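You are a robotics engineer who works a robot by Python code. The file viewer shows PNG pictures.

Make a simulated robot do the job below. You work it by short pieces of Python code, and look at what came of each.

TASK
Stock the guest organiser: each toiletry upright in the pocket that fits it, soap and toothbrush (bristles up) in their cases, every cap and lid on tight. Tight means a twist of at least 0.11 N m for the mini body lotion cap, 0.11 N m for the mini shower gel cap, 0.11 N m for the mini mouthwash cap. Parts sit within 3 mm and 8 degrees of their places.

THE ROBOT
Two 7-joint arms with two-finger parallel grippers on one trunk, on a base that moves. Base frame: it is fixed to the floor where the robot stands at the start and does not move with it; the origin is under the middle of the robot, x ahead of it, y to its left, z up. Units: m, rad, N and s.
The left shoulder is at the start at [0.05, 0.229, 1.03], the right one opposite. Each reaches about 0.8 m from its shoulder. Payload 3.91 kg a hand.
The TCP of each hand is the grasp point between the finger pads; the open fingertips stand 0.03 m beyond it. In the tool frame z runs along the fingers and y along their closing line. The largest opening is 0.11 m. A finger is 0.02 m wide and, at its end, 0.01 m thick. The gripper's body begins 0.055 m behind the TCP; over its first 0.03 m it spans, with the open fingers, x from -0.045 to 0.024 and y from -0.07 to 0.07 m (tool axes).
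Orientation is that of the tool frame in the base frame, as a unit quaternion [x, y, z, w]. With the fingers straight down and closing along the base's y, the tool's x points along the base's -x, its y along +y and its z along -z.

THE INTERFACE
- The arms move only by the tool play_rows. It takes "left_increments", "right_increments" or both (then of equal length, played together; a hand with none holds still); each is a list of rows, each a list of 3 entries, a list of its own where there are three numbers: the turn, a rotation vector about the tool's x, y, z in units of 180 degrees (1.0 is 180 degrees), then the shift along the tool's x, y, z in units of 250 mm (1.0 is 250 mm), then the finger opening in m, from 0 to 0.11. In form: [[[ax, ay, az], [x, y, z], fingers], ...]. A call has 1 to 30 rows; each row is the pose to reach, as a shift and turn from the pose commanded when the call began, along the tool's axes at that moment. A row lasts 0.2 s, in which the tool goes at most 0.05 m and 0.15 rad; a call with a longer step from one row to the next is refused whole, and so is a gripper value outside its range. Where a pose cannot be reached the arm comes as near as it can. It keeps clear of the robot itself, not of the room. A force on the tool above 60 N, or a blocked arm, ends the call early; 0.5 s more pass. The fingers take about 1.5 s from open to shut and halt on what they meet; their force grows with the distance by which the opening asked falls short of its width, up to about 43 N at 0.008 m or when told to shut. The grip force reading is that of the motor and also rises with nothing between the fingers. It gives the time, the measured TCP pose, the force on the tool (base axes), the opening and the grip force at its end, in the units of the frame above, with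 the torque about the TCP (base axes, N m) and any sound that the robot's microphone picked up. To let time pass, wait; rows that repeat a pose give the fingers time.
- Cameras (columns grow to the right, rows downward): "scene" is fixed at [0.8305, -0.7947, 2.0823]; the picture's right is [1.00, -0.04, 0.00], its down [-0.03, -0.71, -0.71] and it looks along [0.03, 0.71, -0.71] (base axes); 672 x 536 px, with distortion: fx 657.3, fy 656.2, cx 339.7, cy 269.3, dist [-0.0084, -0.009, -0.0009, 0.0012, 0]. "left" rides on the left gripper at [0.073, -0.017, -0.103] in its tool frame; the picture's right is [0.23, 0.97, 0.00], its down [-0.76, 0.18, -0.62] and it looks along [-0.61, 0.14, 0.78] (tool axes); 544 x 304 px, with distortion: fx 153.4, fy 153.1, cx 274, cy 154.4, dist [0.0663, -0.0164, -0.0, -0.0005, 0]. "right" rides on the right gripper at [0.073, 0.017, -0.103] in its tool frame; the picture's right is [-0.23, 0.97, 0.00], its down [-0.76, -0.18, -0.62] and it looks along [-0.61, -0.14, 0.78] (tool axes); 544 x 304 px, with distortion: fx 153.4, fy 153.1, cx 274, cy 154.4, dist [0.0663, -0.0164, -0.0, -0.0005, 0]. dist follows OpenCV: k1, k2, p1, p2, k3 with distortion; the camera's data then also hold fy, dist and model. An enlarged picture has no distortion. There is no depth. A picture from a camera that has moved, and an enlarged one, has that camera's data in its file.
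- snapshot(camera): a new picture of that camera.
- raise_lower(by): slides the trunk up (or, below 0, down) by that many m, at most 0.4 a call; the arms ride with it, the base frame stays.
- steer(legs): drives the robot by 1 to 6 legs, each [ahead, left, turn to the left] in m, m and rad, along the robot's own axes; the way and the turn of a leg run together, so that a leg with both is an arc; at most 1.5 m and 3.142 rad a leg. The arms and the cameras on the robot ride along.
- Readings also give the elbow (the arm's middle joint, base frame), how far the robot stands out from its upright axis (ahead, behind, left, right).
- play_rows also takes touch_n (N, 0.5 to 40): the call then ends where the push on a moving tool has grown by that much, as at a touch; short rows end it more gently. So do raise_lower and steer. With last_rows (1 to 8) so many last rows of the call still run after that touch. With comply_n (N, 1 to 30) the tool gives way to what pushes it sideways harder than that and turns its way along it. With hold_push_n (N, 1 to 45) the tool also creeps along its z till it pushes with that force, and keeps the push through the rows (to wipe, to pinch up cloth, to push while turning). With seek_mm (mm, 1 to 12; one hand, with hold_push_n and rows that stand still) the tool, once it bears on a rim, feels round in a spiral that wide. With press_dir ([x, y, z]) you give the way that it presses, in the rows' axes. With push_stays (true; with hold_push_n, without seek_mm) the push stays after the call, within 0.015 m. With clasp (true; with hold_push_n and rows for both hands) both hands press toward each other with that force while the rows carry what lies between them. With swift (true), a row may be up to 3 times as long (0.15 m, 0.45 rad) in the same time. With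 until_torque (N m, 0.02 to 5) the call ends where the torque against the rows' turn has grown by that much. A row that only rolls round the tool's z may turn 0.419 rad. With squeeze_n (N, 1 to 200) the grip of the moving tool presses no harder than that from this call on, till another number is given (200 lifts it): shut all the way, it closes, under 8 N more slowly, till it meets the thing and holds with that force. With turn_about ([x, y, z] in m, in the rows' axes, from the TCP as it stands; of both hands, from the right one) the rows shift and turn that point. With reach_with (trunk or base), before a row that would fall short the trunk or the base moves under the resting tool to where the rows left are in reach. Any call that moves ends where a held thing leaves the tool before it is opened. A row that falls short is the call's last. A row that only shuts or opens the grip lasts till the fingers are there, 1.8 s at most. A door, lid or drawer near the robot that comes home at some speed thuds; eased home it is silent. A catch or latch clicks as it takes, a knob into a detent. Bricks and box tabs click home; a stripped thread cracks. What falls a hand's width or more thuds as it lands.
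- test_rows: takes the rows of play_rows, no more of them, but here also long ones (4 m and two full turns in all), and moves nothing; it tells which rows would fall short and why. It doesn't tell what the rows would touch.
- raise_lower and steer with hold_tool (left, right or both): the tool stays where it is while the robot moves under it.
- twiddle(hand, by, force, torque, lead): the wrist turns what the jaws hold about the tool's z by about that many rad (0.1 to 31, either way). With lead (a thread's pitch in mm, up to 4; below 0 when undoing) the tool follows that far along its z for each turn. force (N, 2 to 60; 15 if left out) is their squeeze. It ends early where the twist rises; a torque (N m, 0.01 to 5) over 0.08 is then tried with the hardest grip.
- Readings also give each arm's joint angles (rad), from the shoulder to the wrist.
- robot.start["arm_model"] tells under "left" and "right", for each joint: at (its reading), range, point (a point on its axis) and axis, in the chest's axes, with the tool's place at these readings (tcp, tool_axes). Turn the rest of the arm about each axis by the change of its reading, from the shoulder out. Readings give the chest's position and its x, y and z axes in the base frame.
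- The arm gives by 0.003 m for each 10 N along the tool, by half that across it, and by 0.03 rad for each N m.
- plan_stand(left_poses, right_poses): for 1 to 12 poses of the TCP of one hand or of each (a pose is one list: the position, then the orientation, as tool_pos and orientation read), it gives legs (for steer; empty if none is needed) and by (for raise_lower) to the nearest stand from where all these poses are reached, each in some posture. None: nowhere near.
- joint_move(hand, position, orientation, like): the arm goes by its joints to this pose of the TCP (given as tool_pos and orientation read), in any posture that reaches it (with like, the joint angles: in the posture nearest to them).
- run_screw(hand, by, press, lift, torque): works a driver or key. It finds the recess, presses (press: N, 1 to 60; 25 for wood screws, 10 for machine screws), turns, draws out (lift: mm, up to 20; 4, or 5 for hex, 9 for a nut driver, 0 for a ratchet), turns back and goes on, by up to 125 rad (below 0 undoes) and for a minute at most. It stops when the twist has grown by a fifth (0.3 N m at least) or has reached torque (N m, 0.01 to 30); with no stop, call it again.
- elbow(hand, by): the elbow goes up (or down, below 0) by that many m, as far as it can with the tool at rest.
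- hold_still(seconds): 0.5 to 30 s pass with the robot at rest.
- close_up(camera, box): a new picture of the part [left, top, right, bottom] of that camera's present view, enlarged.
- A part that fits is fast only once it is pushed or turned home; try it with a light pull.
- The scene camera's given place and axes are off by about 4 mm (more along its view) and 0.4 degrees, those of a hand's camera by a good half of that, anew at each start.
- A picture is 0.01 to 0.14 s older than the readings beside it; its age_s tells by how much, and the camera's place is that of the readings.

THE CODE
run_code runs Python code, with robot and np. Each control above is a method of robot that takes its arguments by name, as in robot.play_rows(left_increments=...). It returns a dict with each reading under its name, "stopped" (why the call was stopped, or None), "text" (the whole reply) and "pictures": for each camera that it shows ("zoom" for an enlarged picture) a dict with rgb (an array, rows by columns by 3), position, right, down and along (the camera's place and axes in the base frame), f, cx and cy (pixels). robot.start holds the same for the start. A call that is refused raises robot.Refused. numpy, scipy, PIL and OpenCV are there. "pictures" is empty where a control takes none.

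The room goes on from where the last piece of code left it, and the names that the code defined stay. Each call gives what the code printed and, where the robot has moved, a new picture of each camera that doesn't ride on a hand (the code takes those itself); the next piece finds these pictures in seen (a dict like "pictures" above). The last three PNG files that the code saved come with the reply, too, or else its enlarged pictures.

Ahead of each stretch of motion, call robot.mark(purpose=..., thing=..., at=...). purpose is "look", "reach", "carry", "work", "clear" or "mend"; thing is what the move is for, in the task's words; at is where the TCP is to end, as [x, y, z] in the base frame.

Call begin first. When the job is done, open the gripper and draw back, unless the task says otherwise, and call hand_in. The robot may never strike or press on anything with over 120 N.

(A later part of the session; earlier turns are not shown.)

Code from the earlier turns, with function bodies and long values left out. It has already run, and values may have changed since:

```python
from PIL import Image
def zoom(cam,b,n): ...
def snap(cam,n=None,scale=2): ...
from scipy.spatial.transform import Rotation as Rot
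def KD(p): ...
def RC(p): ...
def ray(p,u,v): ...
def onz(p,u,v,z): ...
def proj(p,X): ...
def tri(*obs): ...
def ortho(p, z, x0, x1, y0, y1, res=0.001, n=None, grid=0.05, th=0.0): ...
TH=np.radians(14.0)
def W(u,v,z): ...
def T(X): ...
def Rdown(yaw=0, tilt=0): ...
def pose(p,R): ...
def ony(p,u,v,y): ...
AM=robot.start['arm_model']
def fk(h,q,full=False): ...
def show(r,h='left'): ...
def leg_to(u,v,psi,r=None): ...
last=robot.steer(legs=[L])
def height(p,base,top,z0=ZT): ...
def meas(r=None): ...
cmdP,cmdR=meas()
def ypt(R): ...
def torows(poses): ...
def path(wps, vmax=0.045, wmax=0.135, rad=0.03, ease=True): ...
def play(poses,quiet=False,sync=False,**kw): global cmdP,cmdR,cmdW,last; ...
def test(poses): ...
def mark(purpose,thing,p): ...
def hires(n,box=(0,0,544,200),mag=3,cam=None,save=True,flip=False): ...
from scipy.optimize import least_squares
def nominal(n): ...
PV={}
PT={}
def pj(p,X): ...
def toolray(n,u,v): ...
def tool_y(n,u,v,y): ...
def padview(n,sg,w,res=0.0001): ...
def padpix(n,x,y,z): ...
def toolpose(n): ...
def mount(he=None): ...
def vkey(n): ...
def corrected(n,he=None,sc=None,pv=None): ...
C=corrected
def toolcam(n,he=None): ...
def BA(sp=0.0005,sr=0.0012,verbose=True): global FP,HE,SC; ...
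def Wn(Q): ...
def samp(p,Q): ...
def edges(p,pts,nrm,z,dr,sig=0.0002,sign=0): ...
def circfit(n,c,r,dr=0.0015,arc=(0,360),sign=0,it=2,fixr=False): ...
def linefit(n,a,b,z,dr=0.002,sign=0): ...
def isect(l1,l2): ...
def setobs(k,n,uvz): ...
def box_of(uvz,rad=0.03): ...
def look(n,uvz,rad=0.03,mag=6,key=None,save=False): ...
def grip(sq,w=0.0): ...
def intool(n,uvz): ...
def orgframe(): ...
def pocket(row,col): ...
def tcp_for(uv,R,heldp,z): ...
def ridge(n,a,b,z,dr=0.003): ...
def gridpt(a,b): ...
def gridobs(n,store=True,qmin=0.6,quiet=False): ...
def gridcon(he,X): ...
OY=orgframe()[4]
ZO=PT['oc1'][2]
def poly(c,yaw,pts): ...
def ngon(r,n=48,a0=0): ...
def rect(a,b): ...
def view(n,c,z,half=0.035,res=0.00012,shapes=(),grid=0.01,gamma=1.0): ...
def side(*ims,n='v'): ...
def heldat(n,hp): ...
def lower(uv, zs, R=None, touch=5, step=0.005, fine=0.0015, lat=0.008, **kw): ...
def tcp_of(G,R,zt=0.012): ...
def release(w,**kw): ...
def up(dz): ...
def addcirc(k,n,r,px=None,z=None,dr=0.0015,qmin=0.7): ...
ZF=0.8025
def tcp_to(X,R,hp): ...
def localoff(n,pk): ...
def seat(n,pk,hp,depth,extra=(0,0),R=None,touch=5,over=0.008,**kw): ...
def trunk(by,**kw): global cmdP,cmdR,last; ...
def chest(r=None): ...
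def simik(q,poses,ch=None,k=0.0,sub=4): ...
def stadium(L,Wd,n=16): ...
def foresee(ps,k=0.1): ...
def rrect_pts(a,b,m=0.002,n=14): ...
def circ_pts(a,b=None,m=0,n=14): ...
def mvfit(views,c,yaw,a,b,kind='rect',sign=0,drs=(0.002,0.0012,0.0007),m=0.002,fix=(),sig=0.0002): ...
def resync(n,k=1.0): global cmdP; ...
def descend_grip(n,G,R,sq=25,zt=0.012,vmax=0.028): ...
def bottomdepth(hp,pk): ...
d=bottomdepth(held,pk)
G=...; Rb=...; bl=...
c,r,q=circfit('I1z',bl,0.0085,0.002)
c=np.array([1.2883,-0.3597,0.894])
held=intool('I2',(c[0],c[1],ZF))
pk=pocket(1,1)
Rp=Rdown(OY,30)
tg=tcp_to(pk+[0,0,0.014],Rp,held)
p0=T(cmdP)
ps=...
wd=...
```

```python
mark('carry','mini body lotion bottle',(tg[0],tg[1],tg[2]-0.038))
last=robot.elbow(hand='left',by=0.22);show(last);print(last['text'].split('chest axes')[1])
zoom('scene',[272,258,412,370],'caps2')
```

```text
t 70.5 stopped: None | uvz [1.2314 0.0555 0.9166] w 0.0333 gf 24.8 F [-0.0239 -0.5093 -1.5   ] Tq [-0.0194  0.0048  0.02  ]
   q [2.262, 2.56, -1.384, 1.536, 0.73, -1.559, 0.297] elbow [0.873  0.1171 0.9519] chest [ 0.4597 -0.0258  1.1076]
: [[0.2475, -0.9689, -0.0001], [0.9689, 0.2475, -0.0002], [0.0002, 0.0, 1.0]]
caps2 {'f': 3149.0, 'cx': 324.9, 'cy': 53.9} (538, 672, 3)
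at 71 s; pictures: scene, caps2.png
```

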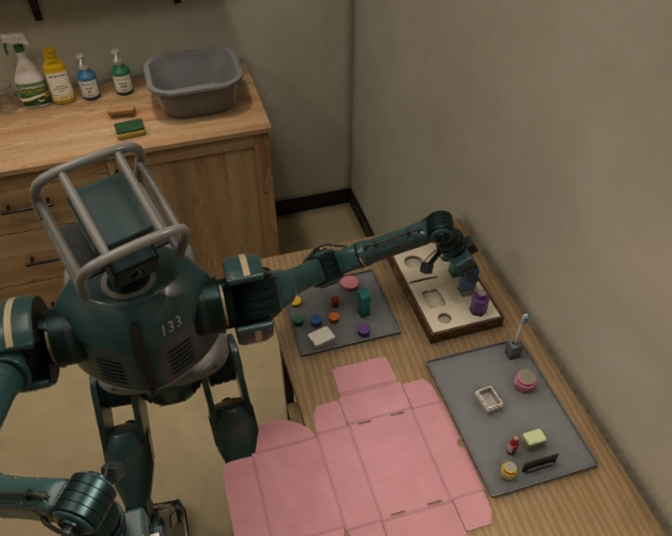

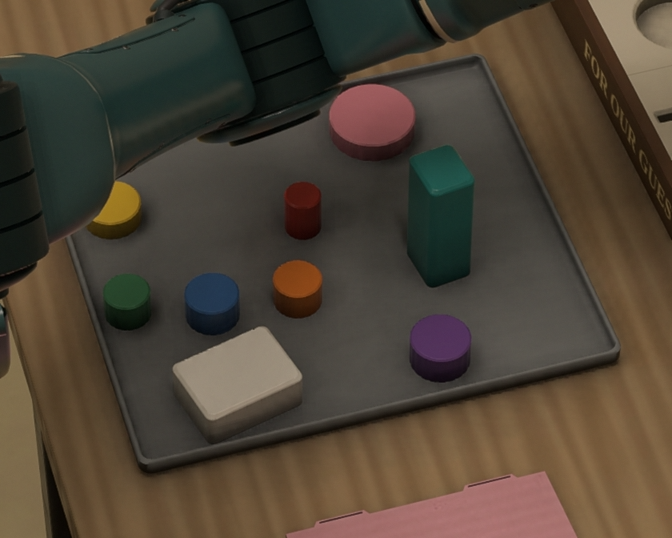

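```python
def swivel(q,P,R,ch,steps=120,d=0.05):
    cp,cR=ch;Pt=cR.T@(P-cp);Rt=cR.T@R.as_matrix();q=np.array(q,float);out=[];prev=None
    for i in range(steps):
        for it in range(30 if i==0 else 3):
            p,Rm,pts,ax=fk('left',q,True);J=np.vstack([np.cross(ax,p-pts).T,ax.T*0.3]);e=np.r_[Pt-p,0.3*Rot.from_matrix(Rt@Rm.T).as_rotvec()]
            dq=np.linalg.pinv(J)@e;q=q+dq/max(1,np.abs(dq).max()/0.2)
        out.append((q.copy(),T(cp+cR@pts[3])));nv=np.linalg.svd(J)[2][-1]
        if prev is None: nv*=np.sign((fk('left',q+1e-3*nv,True)[2][3]-pts[3])[2])
        else: nv*=np.sign(nv@prev)
        prev=nv;q=q+d*nv
    return out
def chest_at(u,v,psi,z): return W(u,v,z),Rot.from_euler('z',TH+np.radians(psi)).as_matrix()
for psi in(-90,-85,-80,-76):
    o=swivel(last['left_joint angles'],*meas(),chest_at(0.4597,-0.0258,psi,1.1076),70)
    i=int(np.argmax([x[0][1] for x in o]));print(psi,'max q2',o[i][0],o[i][1],'end',o[-1])
```

```text
-90 max q2 [ 1.7644  2.6093 -1.5755  1.5379  1.1276 -1.2065  0.557 ] [0.8633 0.1763 1.0581] end (array([ 0.5316,  2.3778, -1.9696,  1.5379,  2.7935, -0.2339, -0.0099]), array([0.9165, 0.0379, 1.2856]))
-85 max q2 [ 1.9459  2.5075 -1.5695  1.5804  0.9906 -1.3447  0.5481] [0.872  0.1823 1.0205] end (array([ 0.4018,  2.3372, -1.8033,  1.5805,  2.6927, -0.2118,  0.1294]), array([0.9209, 0.0475, 1.2907]))
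-80 max q2 [ 2.3658  2.4163 -1.608   1.61    0.7152 -1.5816  0.4087] [0.8847 0.1533 0.951 ] end (array([ 0.2643,  2.3077, -1.621 ,  1.6101,  2.5629, -0.2015,  0.2966]), array([0.9243, 0.0576, 1.2941]))
-76 max q2 [ 2.4107  2.3494 -1.7148  1.6244  0.7181 -1.5809  0.46  ] [0.8893 0.1677 0.9541] end (array([ 0.154 ,  2.2923, -1.4666,  1.6245,  2.4407, -0.204 ,  0.4456]), array([0.9261, 0.0668, 1.2955]))
at 71 s; pictures: none, as the robot has not moved
```

```python
last=robot.steer(legs=[[0.0,0.0,0.14]],hold_tool='left');show(last);print(last['text'].split('trunk travel')[1])
if not last['stopped']:
    last=robot.elbow(hand='left',by=float(1.20-last['left_elbow'][2]));show(last)
cmdP,_=meas();print(ypt(meas()[1]),ypt(cmdR))
hires('J2',(0,0,544,210),3,save=False)
look('J2z',pk,0.04,key='J2')
gridobs('J2',store=False);off=localoff('J2',pk)
b=heldat('J2z',held);yw=ypt(C('J2z')['tr']);print(pk,b,yw)
side(view('J2z',pk,ZO,shapes=[poly(pk[:2]+off,OY,rect(.035,.035)),poly(pk[:2]+off,OY,rect(.039,.039))]),view('J2z',b,b[2]+0.002,shapes=[poly(b,yw[0],rect(wd,wd))]))
```

```text
t 72.2 stopped: None | uvz [1.2335 0.0536 0.9189] w 0.0333 gf 24.2 F [ 0.776   0.2188 -0.9   ] Tq [ 0.0049 -0.0218  0.01  ]
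   q [2.32, 2.435, -1.567, 1.593, 0.74, -1.571, 0.405] elbow [0.8842 0.1498 0.9536] chest [ 0.4597 -0.0258  1.1076]
 left (down, up): [-0.328, 0.175]
robot x, y, heading: [0.454, 0.0847, -1.182]
stands out: [0.556, 0.295, 0.802, 0.353]
chest position: [0.4523, 0.0862, 1.1076]
chest axes: [[0.3793, -0.9253, 0.0], [0.9253, 0.3793, -0.0002], [0.0002, 0.0001, 1.0]]
t 74.4 stopped: None | uvz [1.2335 0.0531 0.9184] w 0.0333 gf 23.9 F [ 0.8972  0.2916 -1.1   ] Tq [-0.0121  0.0339  0.01  ]
   q [1.115, 2.381, -1.679, 1.593, 1.504, -0.75, 0.819] elbow [0.8897 0.1793 1.197 ] chest [ 0.4596 -0.026   1.1069]
[ 1.6797 29.8877  0.3395] [ 1.491 30.     0.   ]
J2 (641, 1668, 3) 12
J2z (515, 572, 3) 4
J2 {(1, 1): [1.1, 0.3], (2, 1): [1.8, 0.3], (1, 2): [1.0, 0.6], (1, 3): [0.9, 0.9], (1, 4): [0.8, 1.2], (1, 5): [0.7, 1.6]}
[1.2379 0.055  0.8356] [1.2389 0.0539 0.849 ] [ 1.7013 29.8242  0.2276]
at 74 s; pictures: scene, v.png
```

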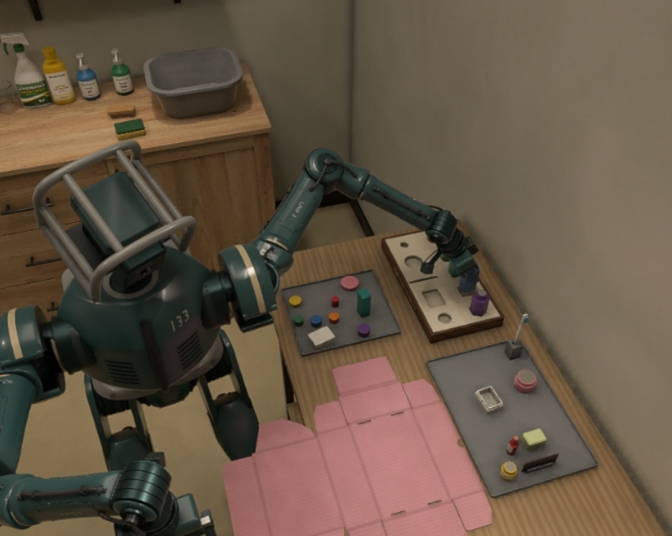

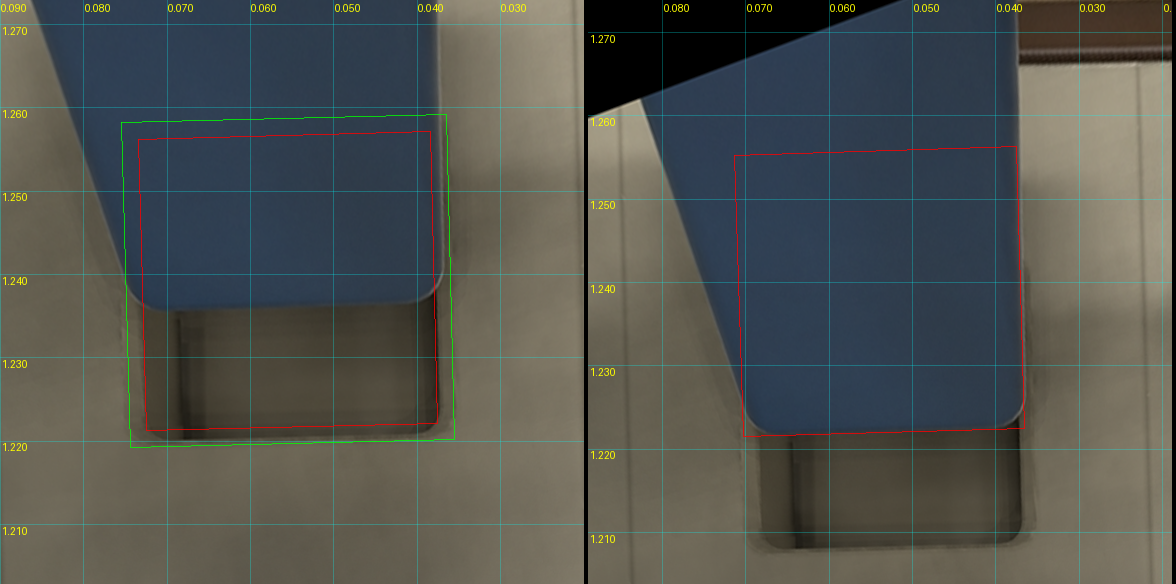

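```python
def register(n,quiet=False):
    key=vkey(n)
    for it in range(2):
        o=gridobs(n,store=False,quiet=True)
        if len(o)<2: print('few grid points',o);return
        p=C(n);X=np.array([W(*gridpt(i/2,j/5)) for i,j in o]);px=pj(p,X+Wn(np.array([[*d,0] for d in o.values()])))
        def res(x): return np.r_[((pj(C(n,pv=x),X)-px)/0.5).ravel(),x[:3]/[0.0015,0.0015,0.0008],x[3:]/[0.0012,0.0012,0.002]]
        s_=least_squares(res,PV.get(key,np.zeros(6)),x_scale=0.001,loss='soft_l1',f_scale=2);PV[key]=s_.x
    if not quiet: print('reg',n,len(o),T(s_.x[:3])*1000,np.degrees(T(s_.x[3:])),'rms px %.2f'%(0.5*np.sqrt(np.mean(s_.fun[:-6]**2))))
def seat(n,pk,hp,depth,extra=(0,0),R=None,touch=7,over=0.008,**kw):
    register(n);off=localoff(n,pk);rs=resync(n);b=heldat(n,hp)
    if R is not None:
        b=T(cmdP+(R*cmdR.inv()*C(n)['tr']).apply(hp))
    d=pk[:2]+off+np.array(extra)-b[:2];p0=T(cmdP);zf=p0[2]-(b[2]-(pk[2]-depth))
    print('off',off*1000,'corr',d*1000,'gap',(b[2]-pk[2])*1000,'expect z',zf)
    lower(p0[:2]+d,(zf+0.003,zf-over),R=R,touch=touch,lat=max(0.003,min(0.008,(b[2]-pk[2])*0.5)),quiet=True,**kw)
    print('elbow',T(last['left_elbow']))
    return bottomdepth(hp,pk)
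d=seat('J2',pk,held,0.023)
```

```text
reg J2 7 [-0.5944 -0.3493 -0.7436] [ 0.0083  0.0362 -0.0633] rms px 0.23
off [ 0.1159 -0.0118] corr [-0.2077  1.4397] gap 12.70476449040736 expect z 0.8819092436998928
elbow [0.8987 0.1751 1.1837]
stopped bottom at [1.2379 0.0554 0.8133] depth 22.3 F [-0.6061 -0.3642  0.2   ] w 0.0333
at 78 s; pictures: scene
```

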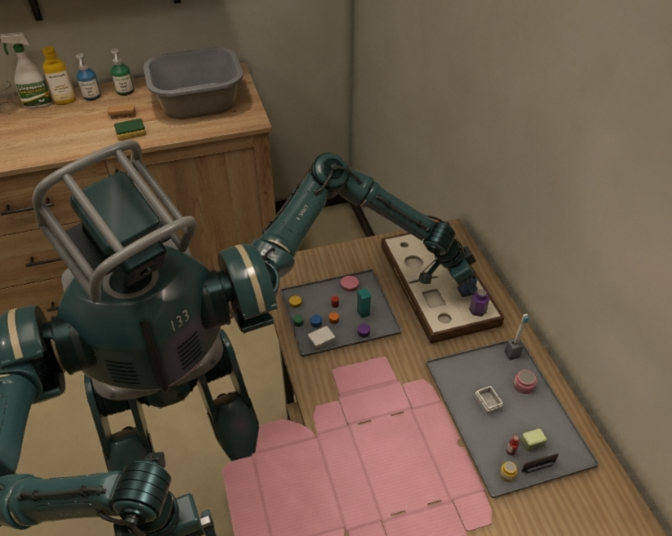

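```python
RG=np.array(AM['left']['range'])
def simik(q,poses,ch=None,k=0.03,sub=8):
    cp,cR=ch or chest();q=np.array(q,float);out=[]
    for P,R,w in poses:
        Pt=cR.T@(P-cp);Rt=cR.T@R.as_matrix()
        for it in range(sub):
            p,Rm,pts,ax=fk('left',q,True)
            J=np.vstack([np.cross(ax,p-pts).T,ax.T*0.3]);e=np.r_[Pt-p,0.3*Rot.from_matrix(Rt@Rm.T).as_rotvec()]
            Ji=J.T@np.linalg.inv(J@J.T+1e-5*np.eye(6));dq=Ji@e
            x=(q-RG.mean(1))/(RG[:,1]-RG[:,0])*2
            bar=np.maximum(0,RG[:,0]+0.12-q)-np.maximum(0,q-RG[:,1]+0.12)
            dq+=(np.eye(7)-Ji@J)@(-k*x**3/sub+np.clip(6*bar,-0.5,0.5))
            q=q+dq/max(1,np.abs(dq).max()/0.3)
        p,Rm,pts,ax=fk('left',q,True);out.append((q.copy(),T(cp+cR@pts[3]),np.linalg.norm(Pt-p)))
    return out
def foresee(ps,k=0.03):
    o=simik(last['left_joint angles'],ps,None,k);i=int(np.argmin([x[1][2] for x in o]));Q=np.array([x[0] for x in o])
    mg=np.minimum(Q-RG[:,0],RG[:,1]-Q).min(0);tt=test(ps) if len(ps)<=30 else 'too long'
    print('lowest elbow',o[i][1],'end q',o[-1][0],'end elbow',o[-1][1],'margins',np.round(mg,2),'miss %.1f mm'%(1000*max(x[2] for x in o)),'|',len(ps),tt)
    return o[i][1][2] if (max(x[2] for x in o)<0.003 and tt.startswith('every')) else 0
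for n in('F1','H1','D1','G1','A1','A2','B1'): register(n)
def depthviews(n,pk,shape,ds,half=0.032):
    return [view(n,pk,ZO-d,half=half,res=0.0002,shapes=[poly(pk,OY,shape)]) for d in ds]
a=np.hstack(depthviews('F1',pocket(0,3),ngon(0.0243),(0,0.008,0.012,0.016)))
b=np.hstack(depthviews('D1',pocket(0,4),ngon(0.011),(0,0.012,0.016,0.020)))
c_=np.hstack(depthviews('H1',pocket(0,1),rect(.043,.057),(0,0.006,0.009,0.012)))
d_=np.hstack(depthviews('B1',pocket(0,0),ngon(0.0165),(0,0.008,0.012,0.016)))
Image.fromarray(np.vstack([a,b])).save('v.png');Image.fromarray(np.vstack([c_,d_])).save('v2.png')
side(*[view('F1',pocket(0,2),ZO-d,half=(0.048,0.022),res=0.00016,shapes=[poly(pocket(0,2),OY,rect(.078,.006))],gamma=0.7) for d in(0,0.008,0.012,0.016)],n='v3')
```

```text
reg F1 6 [ 0.2408 -1.1616  0.2941] [-0.0001  0.025  -0.0268] rms px 0.14
reg H1 8 [-0.7179 -1.3362 -0.1879] [-0.0163  0.0283 -0.0135] rms px 0.16
reg D1 4 [ 0.8777 -0.7742  0.2101] [-0.0093 -0.0029  0.0367] rms px 0.14
reg G1 4 [-0.9847 -0.1059  0.7075] [0.0403 0.0094 0.0433] rms px 0.17
reg A1 11 [0.2618 0.6798 0.0217] [-0.0234  0.0132 -0.0091] rms px 0.15
reg A2 9 [-0.3911 -0.0635  0.2307] [-0.0017  0.0036 -0.0742] rms px 0.12
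reg B1 6 [ 0.2324 -0.3126 -0.3432] [0.0058 0.0022 0.0194] rms px 0.11
Traceback (most recent call last):
  File "code48", line 29, in <module>
    Image.fromarray(np.vstack([a,b])).save('v.png');Image.fromarray(np.vstack([c_,d_])).save('v2.png')
                    ~~~~~~~~~^^^^^^^
ValueError: all the input array dimensions except for the concatenation axis must match exactly, but along dimension 1, the array at index 0 has size 1280 and the array at index 1 has size 1284
at 78 s; pictures: none, as the robot has not moved
```

```python
Image.fromarray(np.vstack([a[:,:1280],b[:,:1280]])).save('v.png');Image.fromarray(np.vstack([c_[:,:1280],d_[:,:1280]])).save('v2.png')
side(*[view('F1',pocket(0,2),ZO-d,half=(0.048,0.022),res=0.00016,shapes=[poly(pocket(0,2),OY,rect(.078,.006))],gamma=0.7) for d in(0,0.008,0.012,0.016)],n='v3')
```

```text
at 78 s; pictures: v.png, v2.png, v3.png
```

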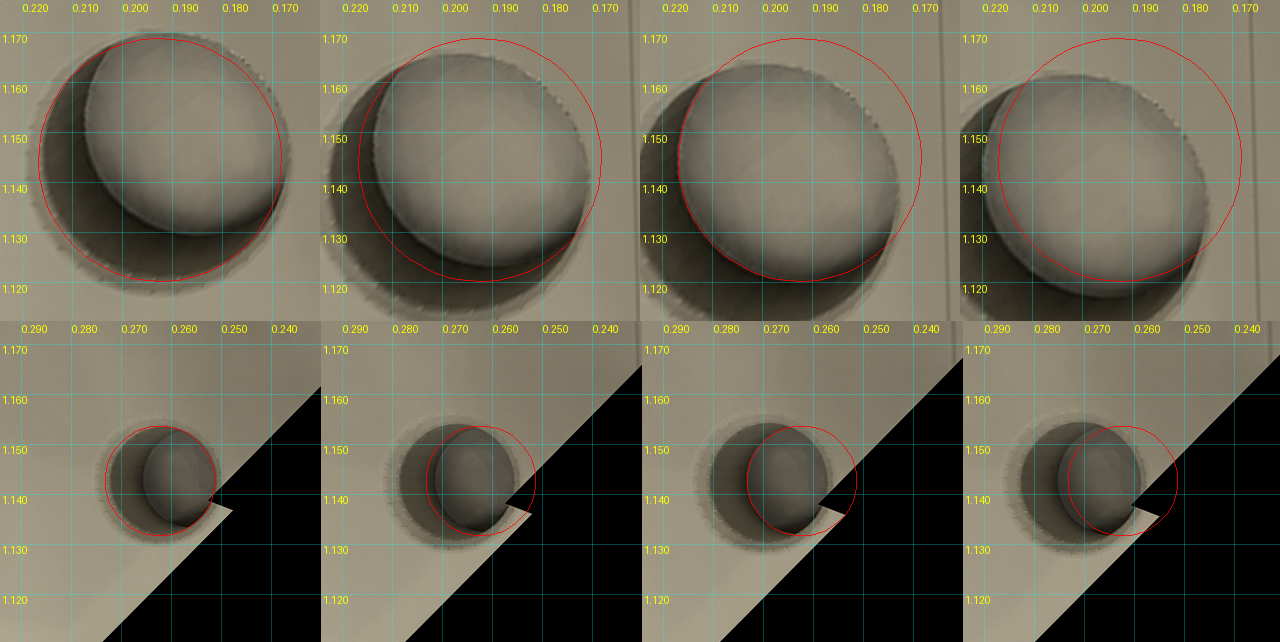

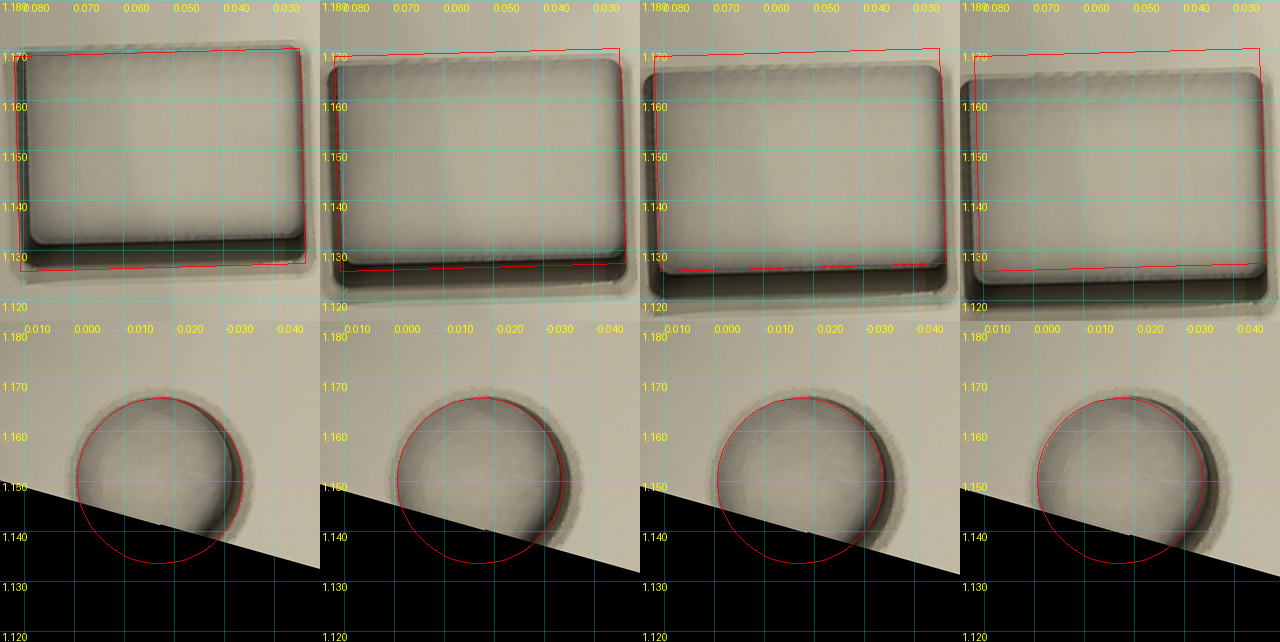

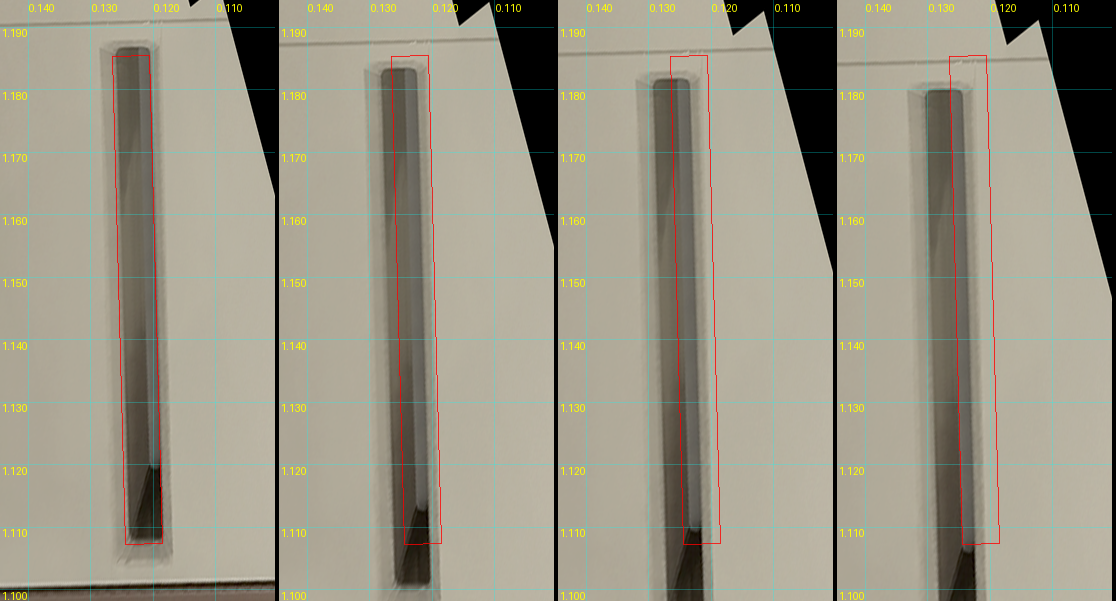

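```python
fp=mvfit(['C1','E1','G1','I1'],PT['pink'],0,0.039,0.039,'circ',drs=(0.0012,0.001,0.0007))
fy=mvfit(['A1','A2','E1','G1'],PT['yellow'],0,0.0214,0.0214,'circ',drs=(0.001,0.0007))
fr=mvfit(['A2','E1','G1'],PT['red'],0,0.0096,0.0096,'circ',drs=(0.001,0.0007))
X,e=tri((C('A1'),630,323),(C('E1'),1070,100));print(T(X),e)
fc=mvfit(['A1','A2','E1case','G1'],T(X),8,0.034,0.048,sign=1,drs=(0.003,0.0015,0.0007),m=0.004)
X,e=tri((C('G1'),668,352),(C('E1'),757,281),(C('t3'),337,160));print(T(X),e);sp=T(X)
X1,e=tri((C('G1'),543,196),(C('E1'),568,190),(C('t3'),284,317));print(T(X1),e)
X2,e=tri((C('G1'),543,351),(C('E1'),670,344),(C('t3'),478,262));print(T(X2),e);cb=T(X1+X2)/2
side(*[view(n,fc[0],fc[0][2],half=0.036,res=0.00018,shapes=[poly(fc[0],fc[1],rect(fc[2],fc[3]))]) for n in ['A1','E1case','G1']],n='v')
side(*[view(n,sp,sp[2],half=0.032,res=0.00016,shapes=[poly(sp,0,rect(.044,.030))]) for n in ['E1soap','G1','t3']],n='v2')
side(*[view(n,cb,cb[2],half=(0.055,0.035),res=0.00018,shapes=[poly(cb,0,rect(.078,.0045))],gamma=0.6) for n in ['E1comb','G1','t3']],n='v3')
```

```text
fit ['C1', 'E1', 'G1', 'I1'] [ 1.2626 -0.2362  0.8383] yaw 0.00 size [40.45 39.  ] q [0.98 0.98 0.91 0.75]
fit ['A1', 'A2', 'E1', 'G1'] [ 1.1262 -0.4315  0.8404] yaw 0.00 size [21.5 21.4] q [0.91 1.   0.79 1.  ]
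fit ['A2', 'E1', 'G1'] [ 1.1578 -0.3843  0.8632] yaw 0.00 size [9.61 9.6 ] q [1.   0.68 1.  ]
[ 1.1616 -0.2566  0.8243] [0.0008 0.0008]
fit ['A1', 'A2', 'E1case', 'G1'] [ 1.1631 -0.2568  0.8265] yaw 7.49 size [33.21 47.18] q [1.   0.54 0.91 0.86]
[ 1.2108 -0.3776  0.8303] [0.001  0.0009 0.0002]
[ 1.1594 -0.4329  0.8386] [0.0008 0.0005 0.0009]
[ 1.2356 -0.4316  0.8383] [0.0002 0.0003 0.0002]
at 78 s; pictures: v.png, v2.png, v3.png
```

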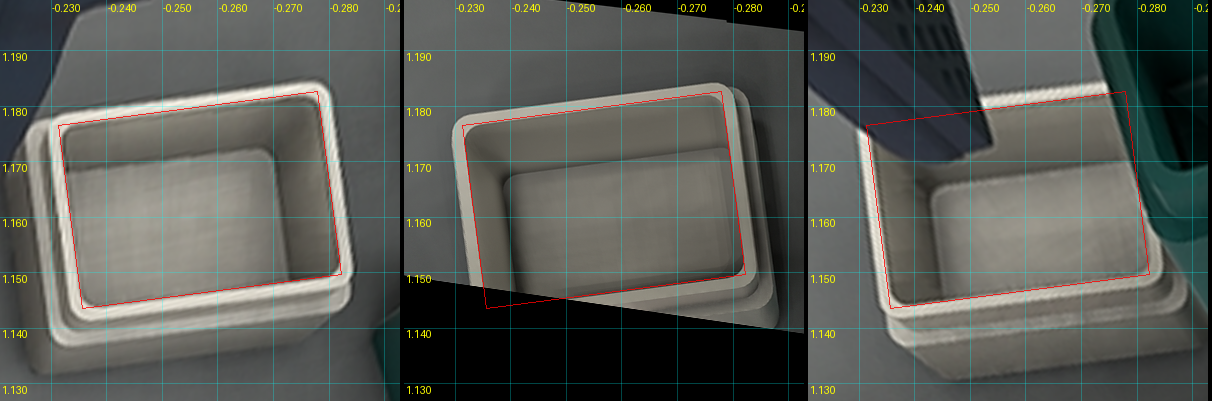

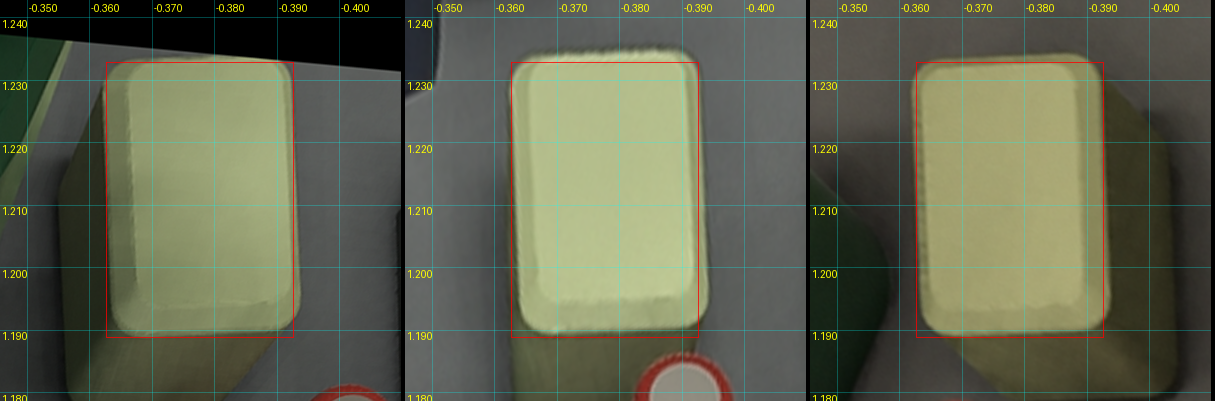

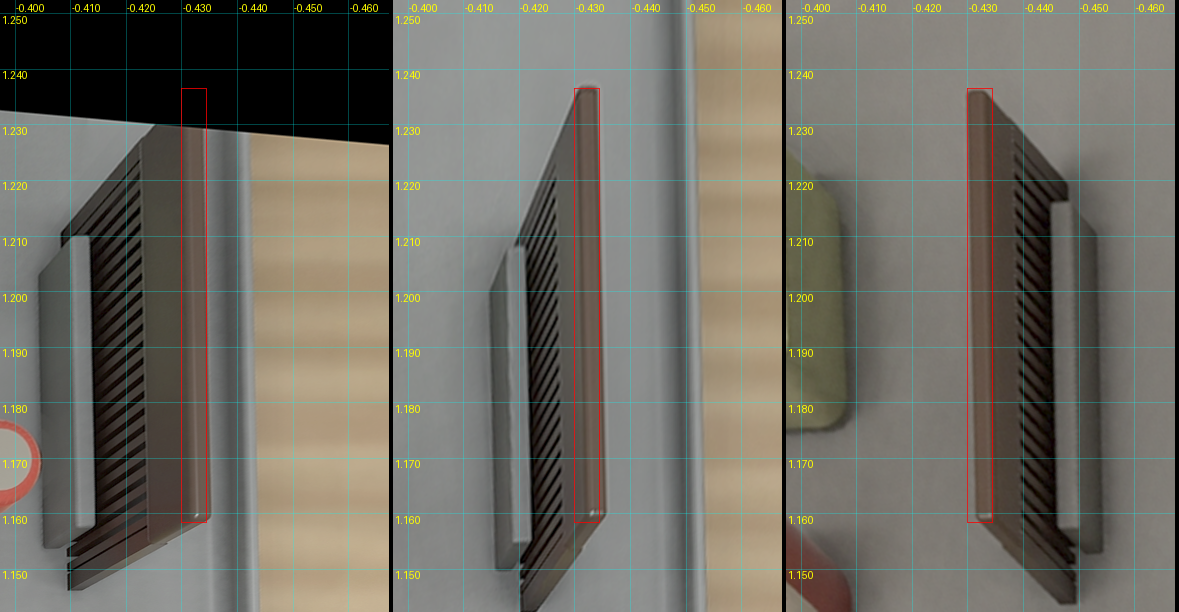

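```python
X,e=tri((C('E1'),1378,626),(C('t1'),556,54));print('brush top',T(X),e)
X,e=tri((C('E1'),1322,499),(C('I1'),1290,536),(C('J1'),152,356),(C('C1'),837,495));print('brush ring',T(X),e)
pp=fp[0];Rk=Rdown(-15,12)
G=(pp[0],pp[1],0.8235);ZT_=0.026  # the point 4 mm behind the fingertips lies on the jar's axis
hv=tcp_of((G[0],G[1],0.856),Rk,ZT_)
mark('clear','mini body lotion bottle',up(0.06))
release(0.044,quiet=True)
ps=path([((T(cmdP)[0]-0.01,T(cmdP)[1],0.955),None,None),((1.18,-0.08,0.955),Rdown(-5,22),0.055),((1.20,-0.22,0.94),Rdown(-12,15),0.064),((hv[0],hv[1],0.915),Rk,None),(hv,None,None)],rad=0.04)
if foresee(ps)>1.0:
    mark('reach','pink jar',tcp_of(G,Rk,ZT_))
    play(ps)
    hires('K1',(0,0,544,210),3)
    look('K1z',(G[0],G[1],0.83),0.035,key='K1',save=True)
    c,r,q=circfit('K1z',pp,0.0202,0.0015);print(pp,c,r,q)
```

```text
brush top [ 1.2775 -0.149   0.9558] [0.0009 0.0009]
brush ring [ 1.2757 -0.1499  0.9077] [0.0006 0.0018 0.0005 0.0017]
lowest elbow [ 1.0031 -0.0187  1.1027] end q [ 0.8204  1.565  -0.9673  0.9727  1.5334 -1.2717  0.591 ] end elbow [ 1.0031 -0.0187  1.1027] margins [1.85 0.13 0.85 0.76 1.27 0.67 2.04] miss 0.0 mm | 11 every row is in reach
t 80.9 stopped: None | uvz [ 1.258  -0.234   0.8825] w 0.0641 gf 0.1 F [ 0.7271  0.8493 -0.4   ] Tq [ 0.034  -0.0291 -0.03  ]
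   q [0.796, 1.571, -0.948, 0.976, 1.545, -1.264, 0.586] elbow [ 1.0011 -0.0153  1.1032] chest [ 0.4594 -0.0257  1.1068]
   ypt [-15.2903  12.1764  -0.2082] err mm [0.6271 0.8613 1.0682] deg [-0.2471 -0.1158 -0.29  ] ["left joints allow a turn about the tool's z of: [3.491, -2.269]"]
K1 (641, 1668, 3) 12
K1z (344, 539, 3) 2
[ 1.2626 -0.2362  0.8383] [ 1.263  -0.2356  0.8383] 0.020012712373867144 0.5555555555555556
at 81 s; pictures: scene, K1.png, K1z.png
```

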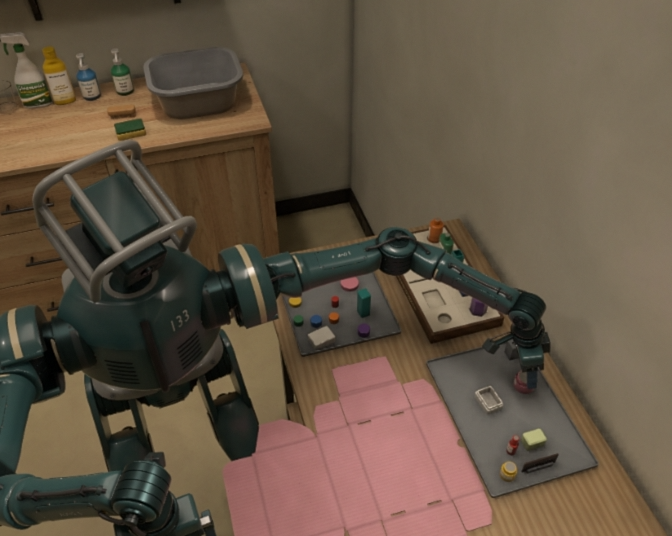

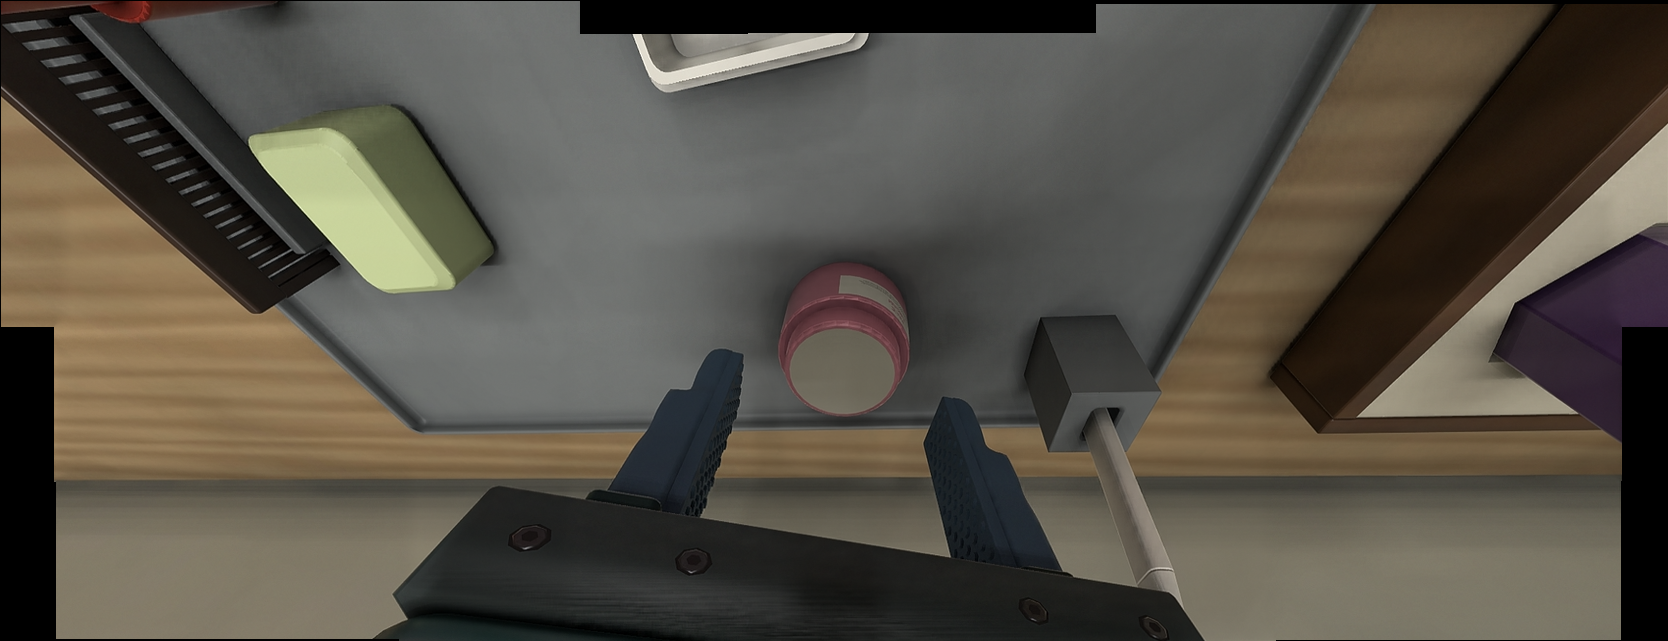

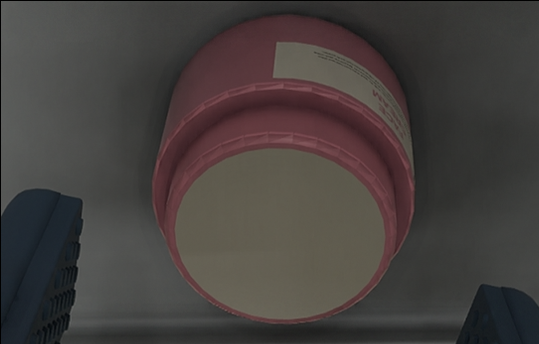

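```python
def toolpt(n,u,v,ax,val):
    o,d=ray(toolcam(n),u,v);return (o+d*(val-o[ax])/d[ax])*1000
for px in[(1170,592),(497,487)]: print(toolpt('K1',*px,2,-0.055),toolpt('K1',*px,0,0.02))
p=snap('left')
print('brush in tool',intool('K1',(1.2775,-0.149,0.956))*1000)
zoom('scene',[480,280,592,370],'g2')
```

```text
[ 22.7992  54.8226 -55.    ] [ 20.      58.6514 -52.2759]
[ 22.525  -54.5211 -55.    ] [ 20.     -56.3952 -52.5556]
brush in tool [-12.299   86.5104 -73.1615]
g2 {'f': 3909.1, 'cx': -831.6, 'cy': -63.8} (538, 672, 3)
at 81 s; pictures: left.png, g2.png
```

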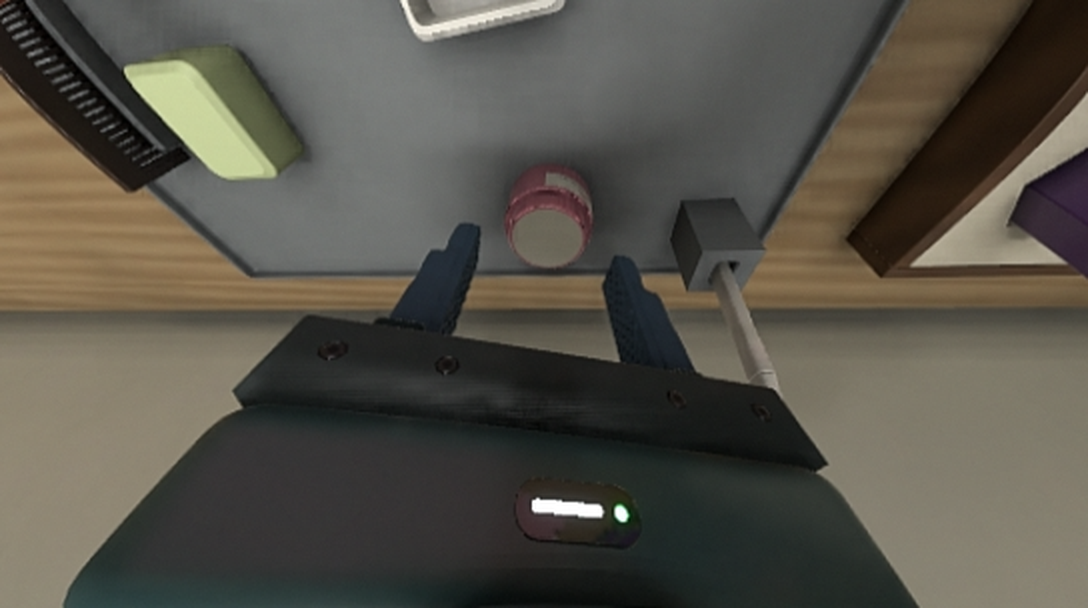

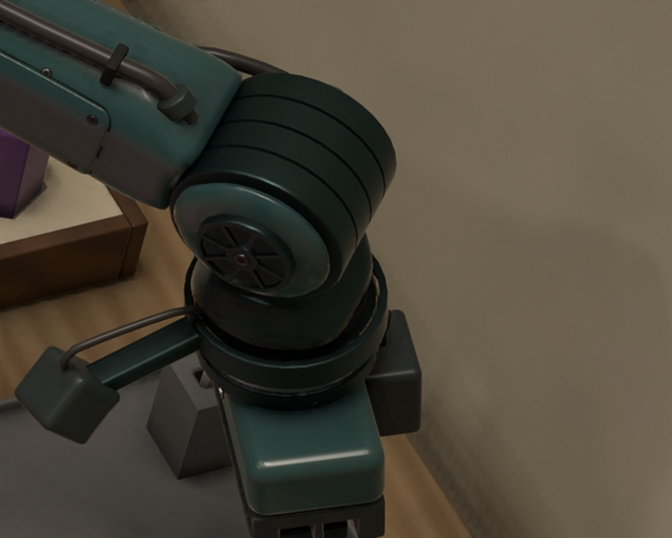

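```python
c=np.array([1.2628,-0.2358,0.8383])
descend_grip('K1z',(c[0],c[1],0.8235),Rk,sq=20,zt=ZT_)
look('K2',(c[0],c[1],0.83),0.035,save=True)
c2,r2,q2=circfit('K2',c,0.0195,0.0012);print(c2,r2,q2)
held=intool('K2',(c[0],c[1],ZF));print(held*1000,intool('K2',(c2[0],c2[1],ZF))*1000);held[1]=0
pk=pocket(0,3);Rp=Rdown(15,12);tg=tcp_to(pk+[0,0,0.012],Rp,held);print(tg)
p0=T(cmdP)
ps=path([((p0[0]-0.004,p0[1]-0.001,0.905),None,None),((1.17,-0.21,0.92),Rdown(-12,12),None),((1.14,-0.02,0.925),Rdown(0,12),None),((tg[0],tg[1],tg[2]+0.025),Rp,None),(tg,None,None)],rad=0.04)
if foresee(ps)>1.0 and 0.043<last['left_width']<0.05:
    mark('carry','face cream jar',(tg[0],tg[1],tg[2]-0.024))
    play(ps)
    hires('L1',(0,0,544,210),3)
    look('L1z',pk,0.04,key='L1');register('L1')
    wd=last['left_width']+0.0005
    b=heldat('L1z',held);yw=ypt(C('L1z')['tr']);print(pk,b,yw)
    side(view('L1z',pk,ZO,shapes=[poly(pk,OY,ngon(0.0243)),poly(pk,OY,ngon(0.0263))]),view('L1z',b,b[2]+0.002,shapes=[poly(b,0,ngon(wd/2))]))
```

```text
resync [0.6759 1.1803 0.8062]
t 83.5 stopped: None | uvz [ 1.2569 -0.2345  0.8494] w 0.0465 gf 16.9 F [ 0.4368 -0.315  -0.3   ] Tq [-0.0048 -0.0194 -0.01  ]
   q [0.745, 1.539, -0.988, 0.944, 1.587, -1.187, 0.579] elbow [ 1.0049 -0.0196  1.0994] chest [ 0.4595 -0.0257  1.1068]
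   ypt [-15.1864  11.7099  -0.339 ] err mm [-0.683  -0.1364  0.4682] deg [-0.2517  0.3686 -0.1873] ["left joints allow a turn about the tool's z of: [3.491, -2.269]"]
K2 (341, 540, 3) 2
[ 1.2629 -0.2362  0.8383] 0.019964204286345346 0.8333333333333334
[ 3.5596  0.2314 46.8947] [ 3.3765 -0.1746 46.9346]
(np.float64(1.138450063445179), np.float64(0.1907991192922115), np.float64(0.8941906277593772))
lowest elbow [ 1.003  -0.0187  1.1019] end q [ 0.6278  2.4369 -2.0488  1.5453  2.7057 -0.5584  0.0675] end elbow [0.8855 0.1264 1.2832] margins [1.76 0.03 0.52 0.71 0.15 0.72 2.05] miss 0.1 mm | 14 every row is in reach
t 86.8 stopped: None | uvz [1.1385 0.1931 0.8932] w 0.0464 gf 16.5 F [ 0.3886 -0.9214 -0.4   ] Tq [-0.0194  0.0048 -0.01  ]
   q [0.88, 2.529, -1.979, 1.541, 2.248, -0.693, 0.351] elbow [0.8552 0.1735 1.2565] chest [ 0.4595 -0.0257  1.1067]
   ypt [14.7578 12.0595 -0.1283] err mm [ 0.0843  2.3004 -0.9906] deg [-0.1087 -0.0904 -0.2421] ["left joints allow a turn about the tool's z of: [3.316, -2.967]"]
L1 (641, 1668, 3) 12
L1z (539, 585, 3) 4
reg L1 6 [-0.2312 -3.3758  0.4816] [ 1.4842 -0.2797  0.918 ] rms px 4.50
[1.1445 0.1924 0.8356] [1.1443 0.1924 0.8471] [15.6953 12.6912  1.2721]
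at 87 s; pictures: scene, K2.png, L1.png, v.png
```

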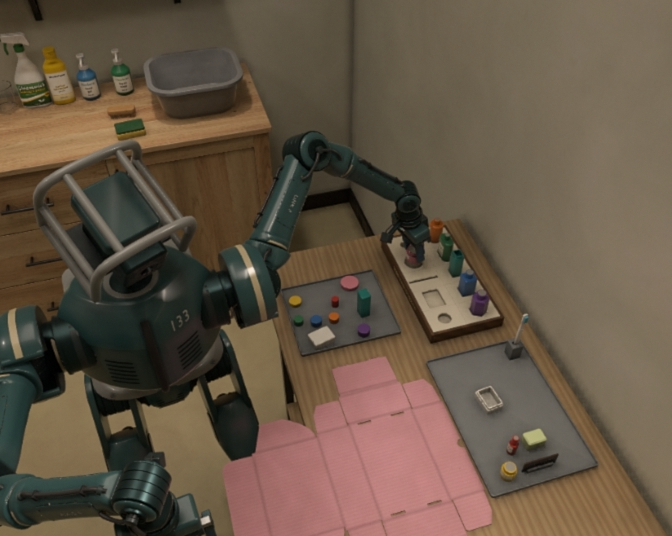

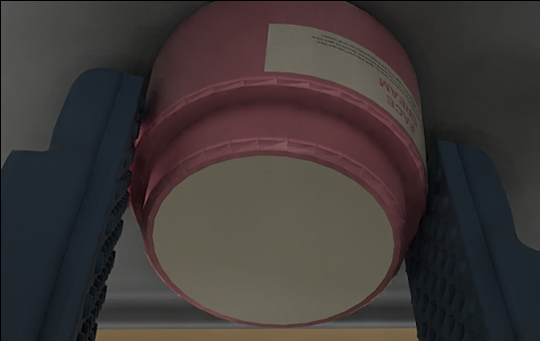

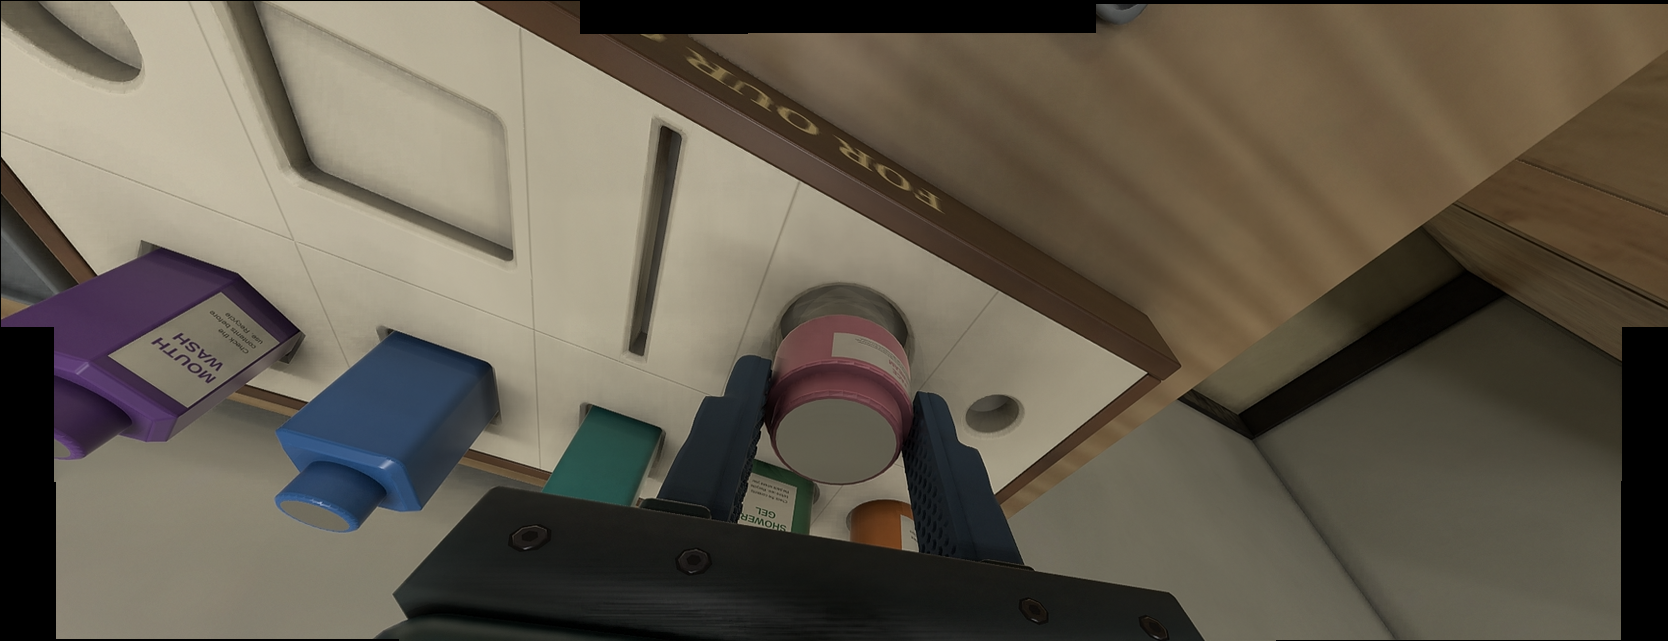

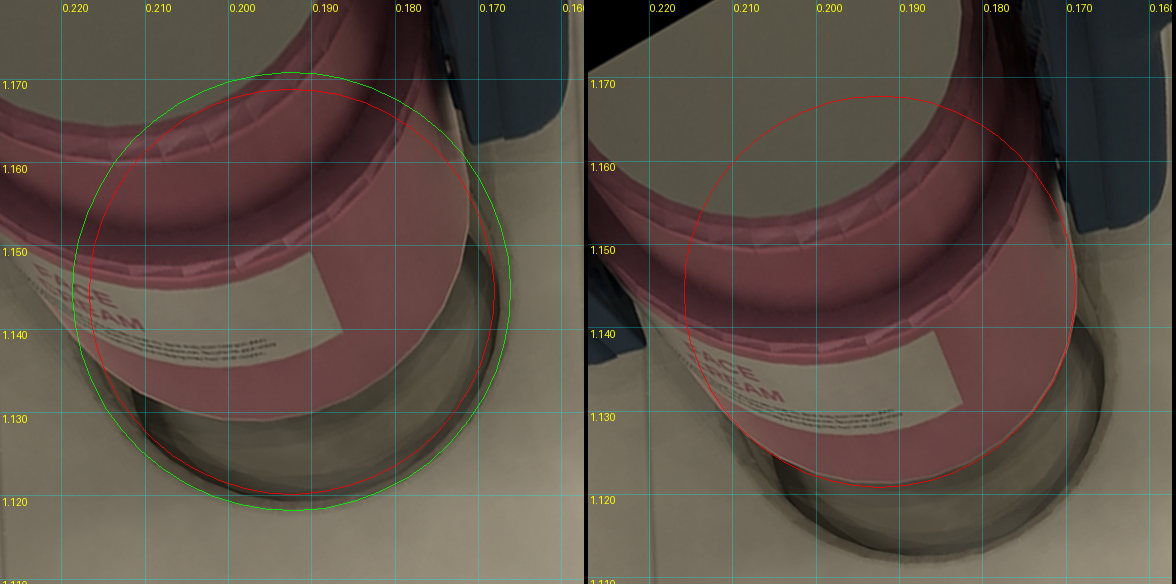

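```python
PV.pop('L1');o=gridobs('L1',store=False)
ov=view('L1',gridpt(0.5,0.5),ZO,half=(0.10,0.19),res=0.0003,shapes=[np.array([gridpt(a,b)[:2] for a,b in[(0,j/5),(1,j/5)]]) for j in range(6)]+[np.array([gridpt(a,b)[:2] for a,b in[(i/2,0),(i/2,1)]]) for i in range(3)],grid=0)
side(ov)
```

```text
L1 {(1, 0): [-0.4, -2.9], (1, 1): [-0.4, 1.2], (0, 2): [-0.2, 1.4], (1, 2): [-0.2, 1.2], (0, 3): [-0.2, 1.5], (0, 4): [-0.1, 1.7]}
at 87 s; pictures: v.png
```

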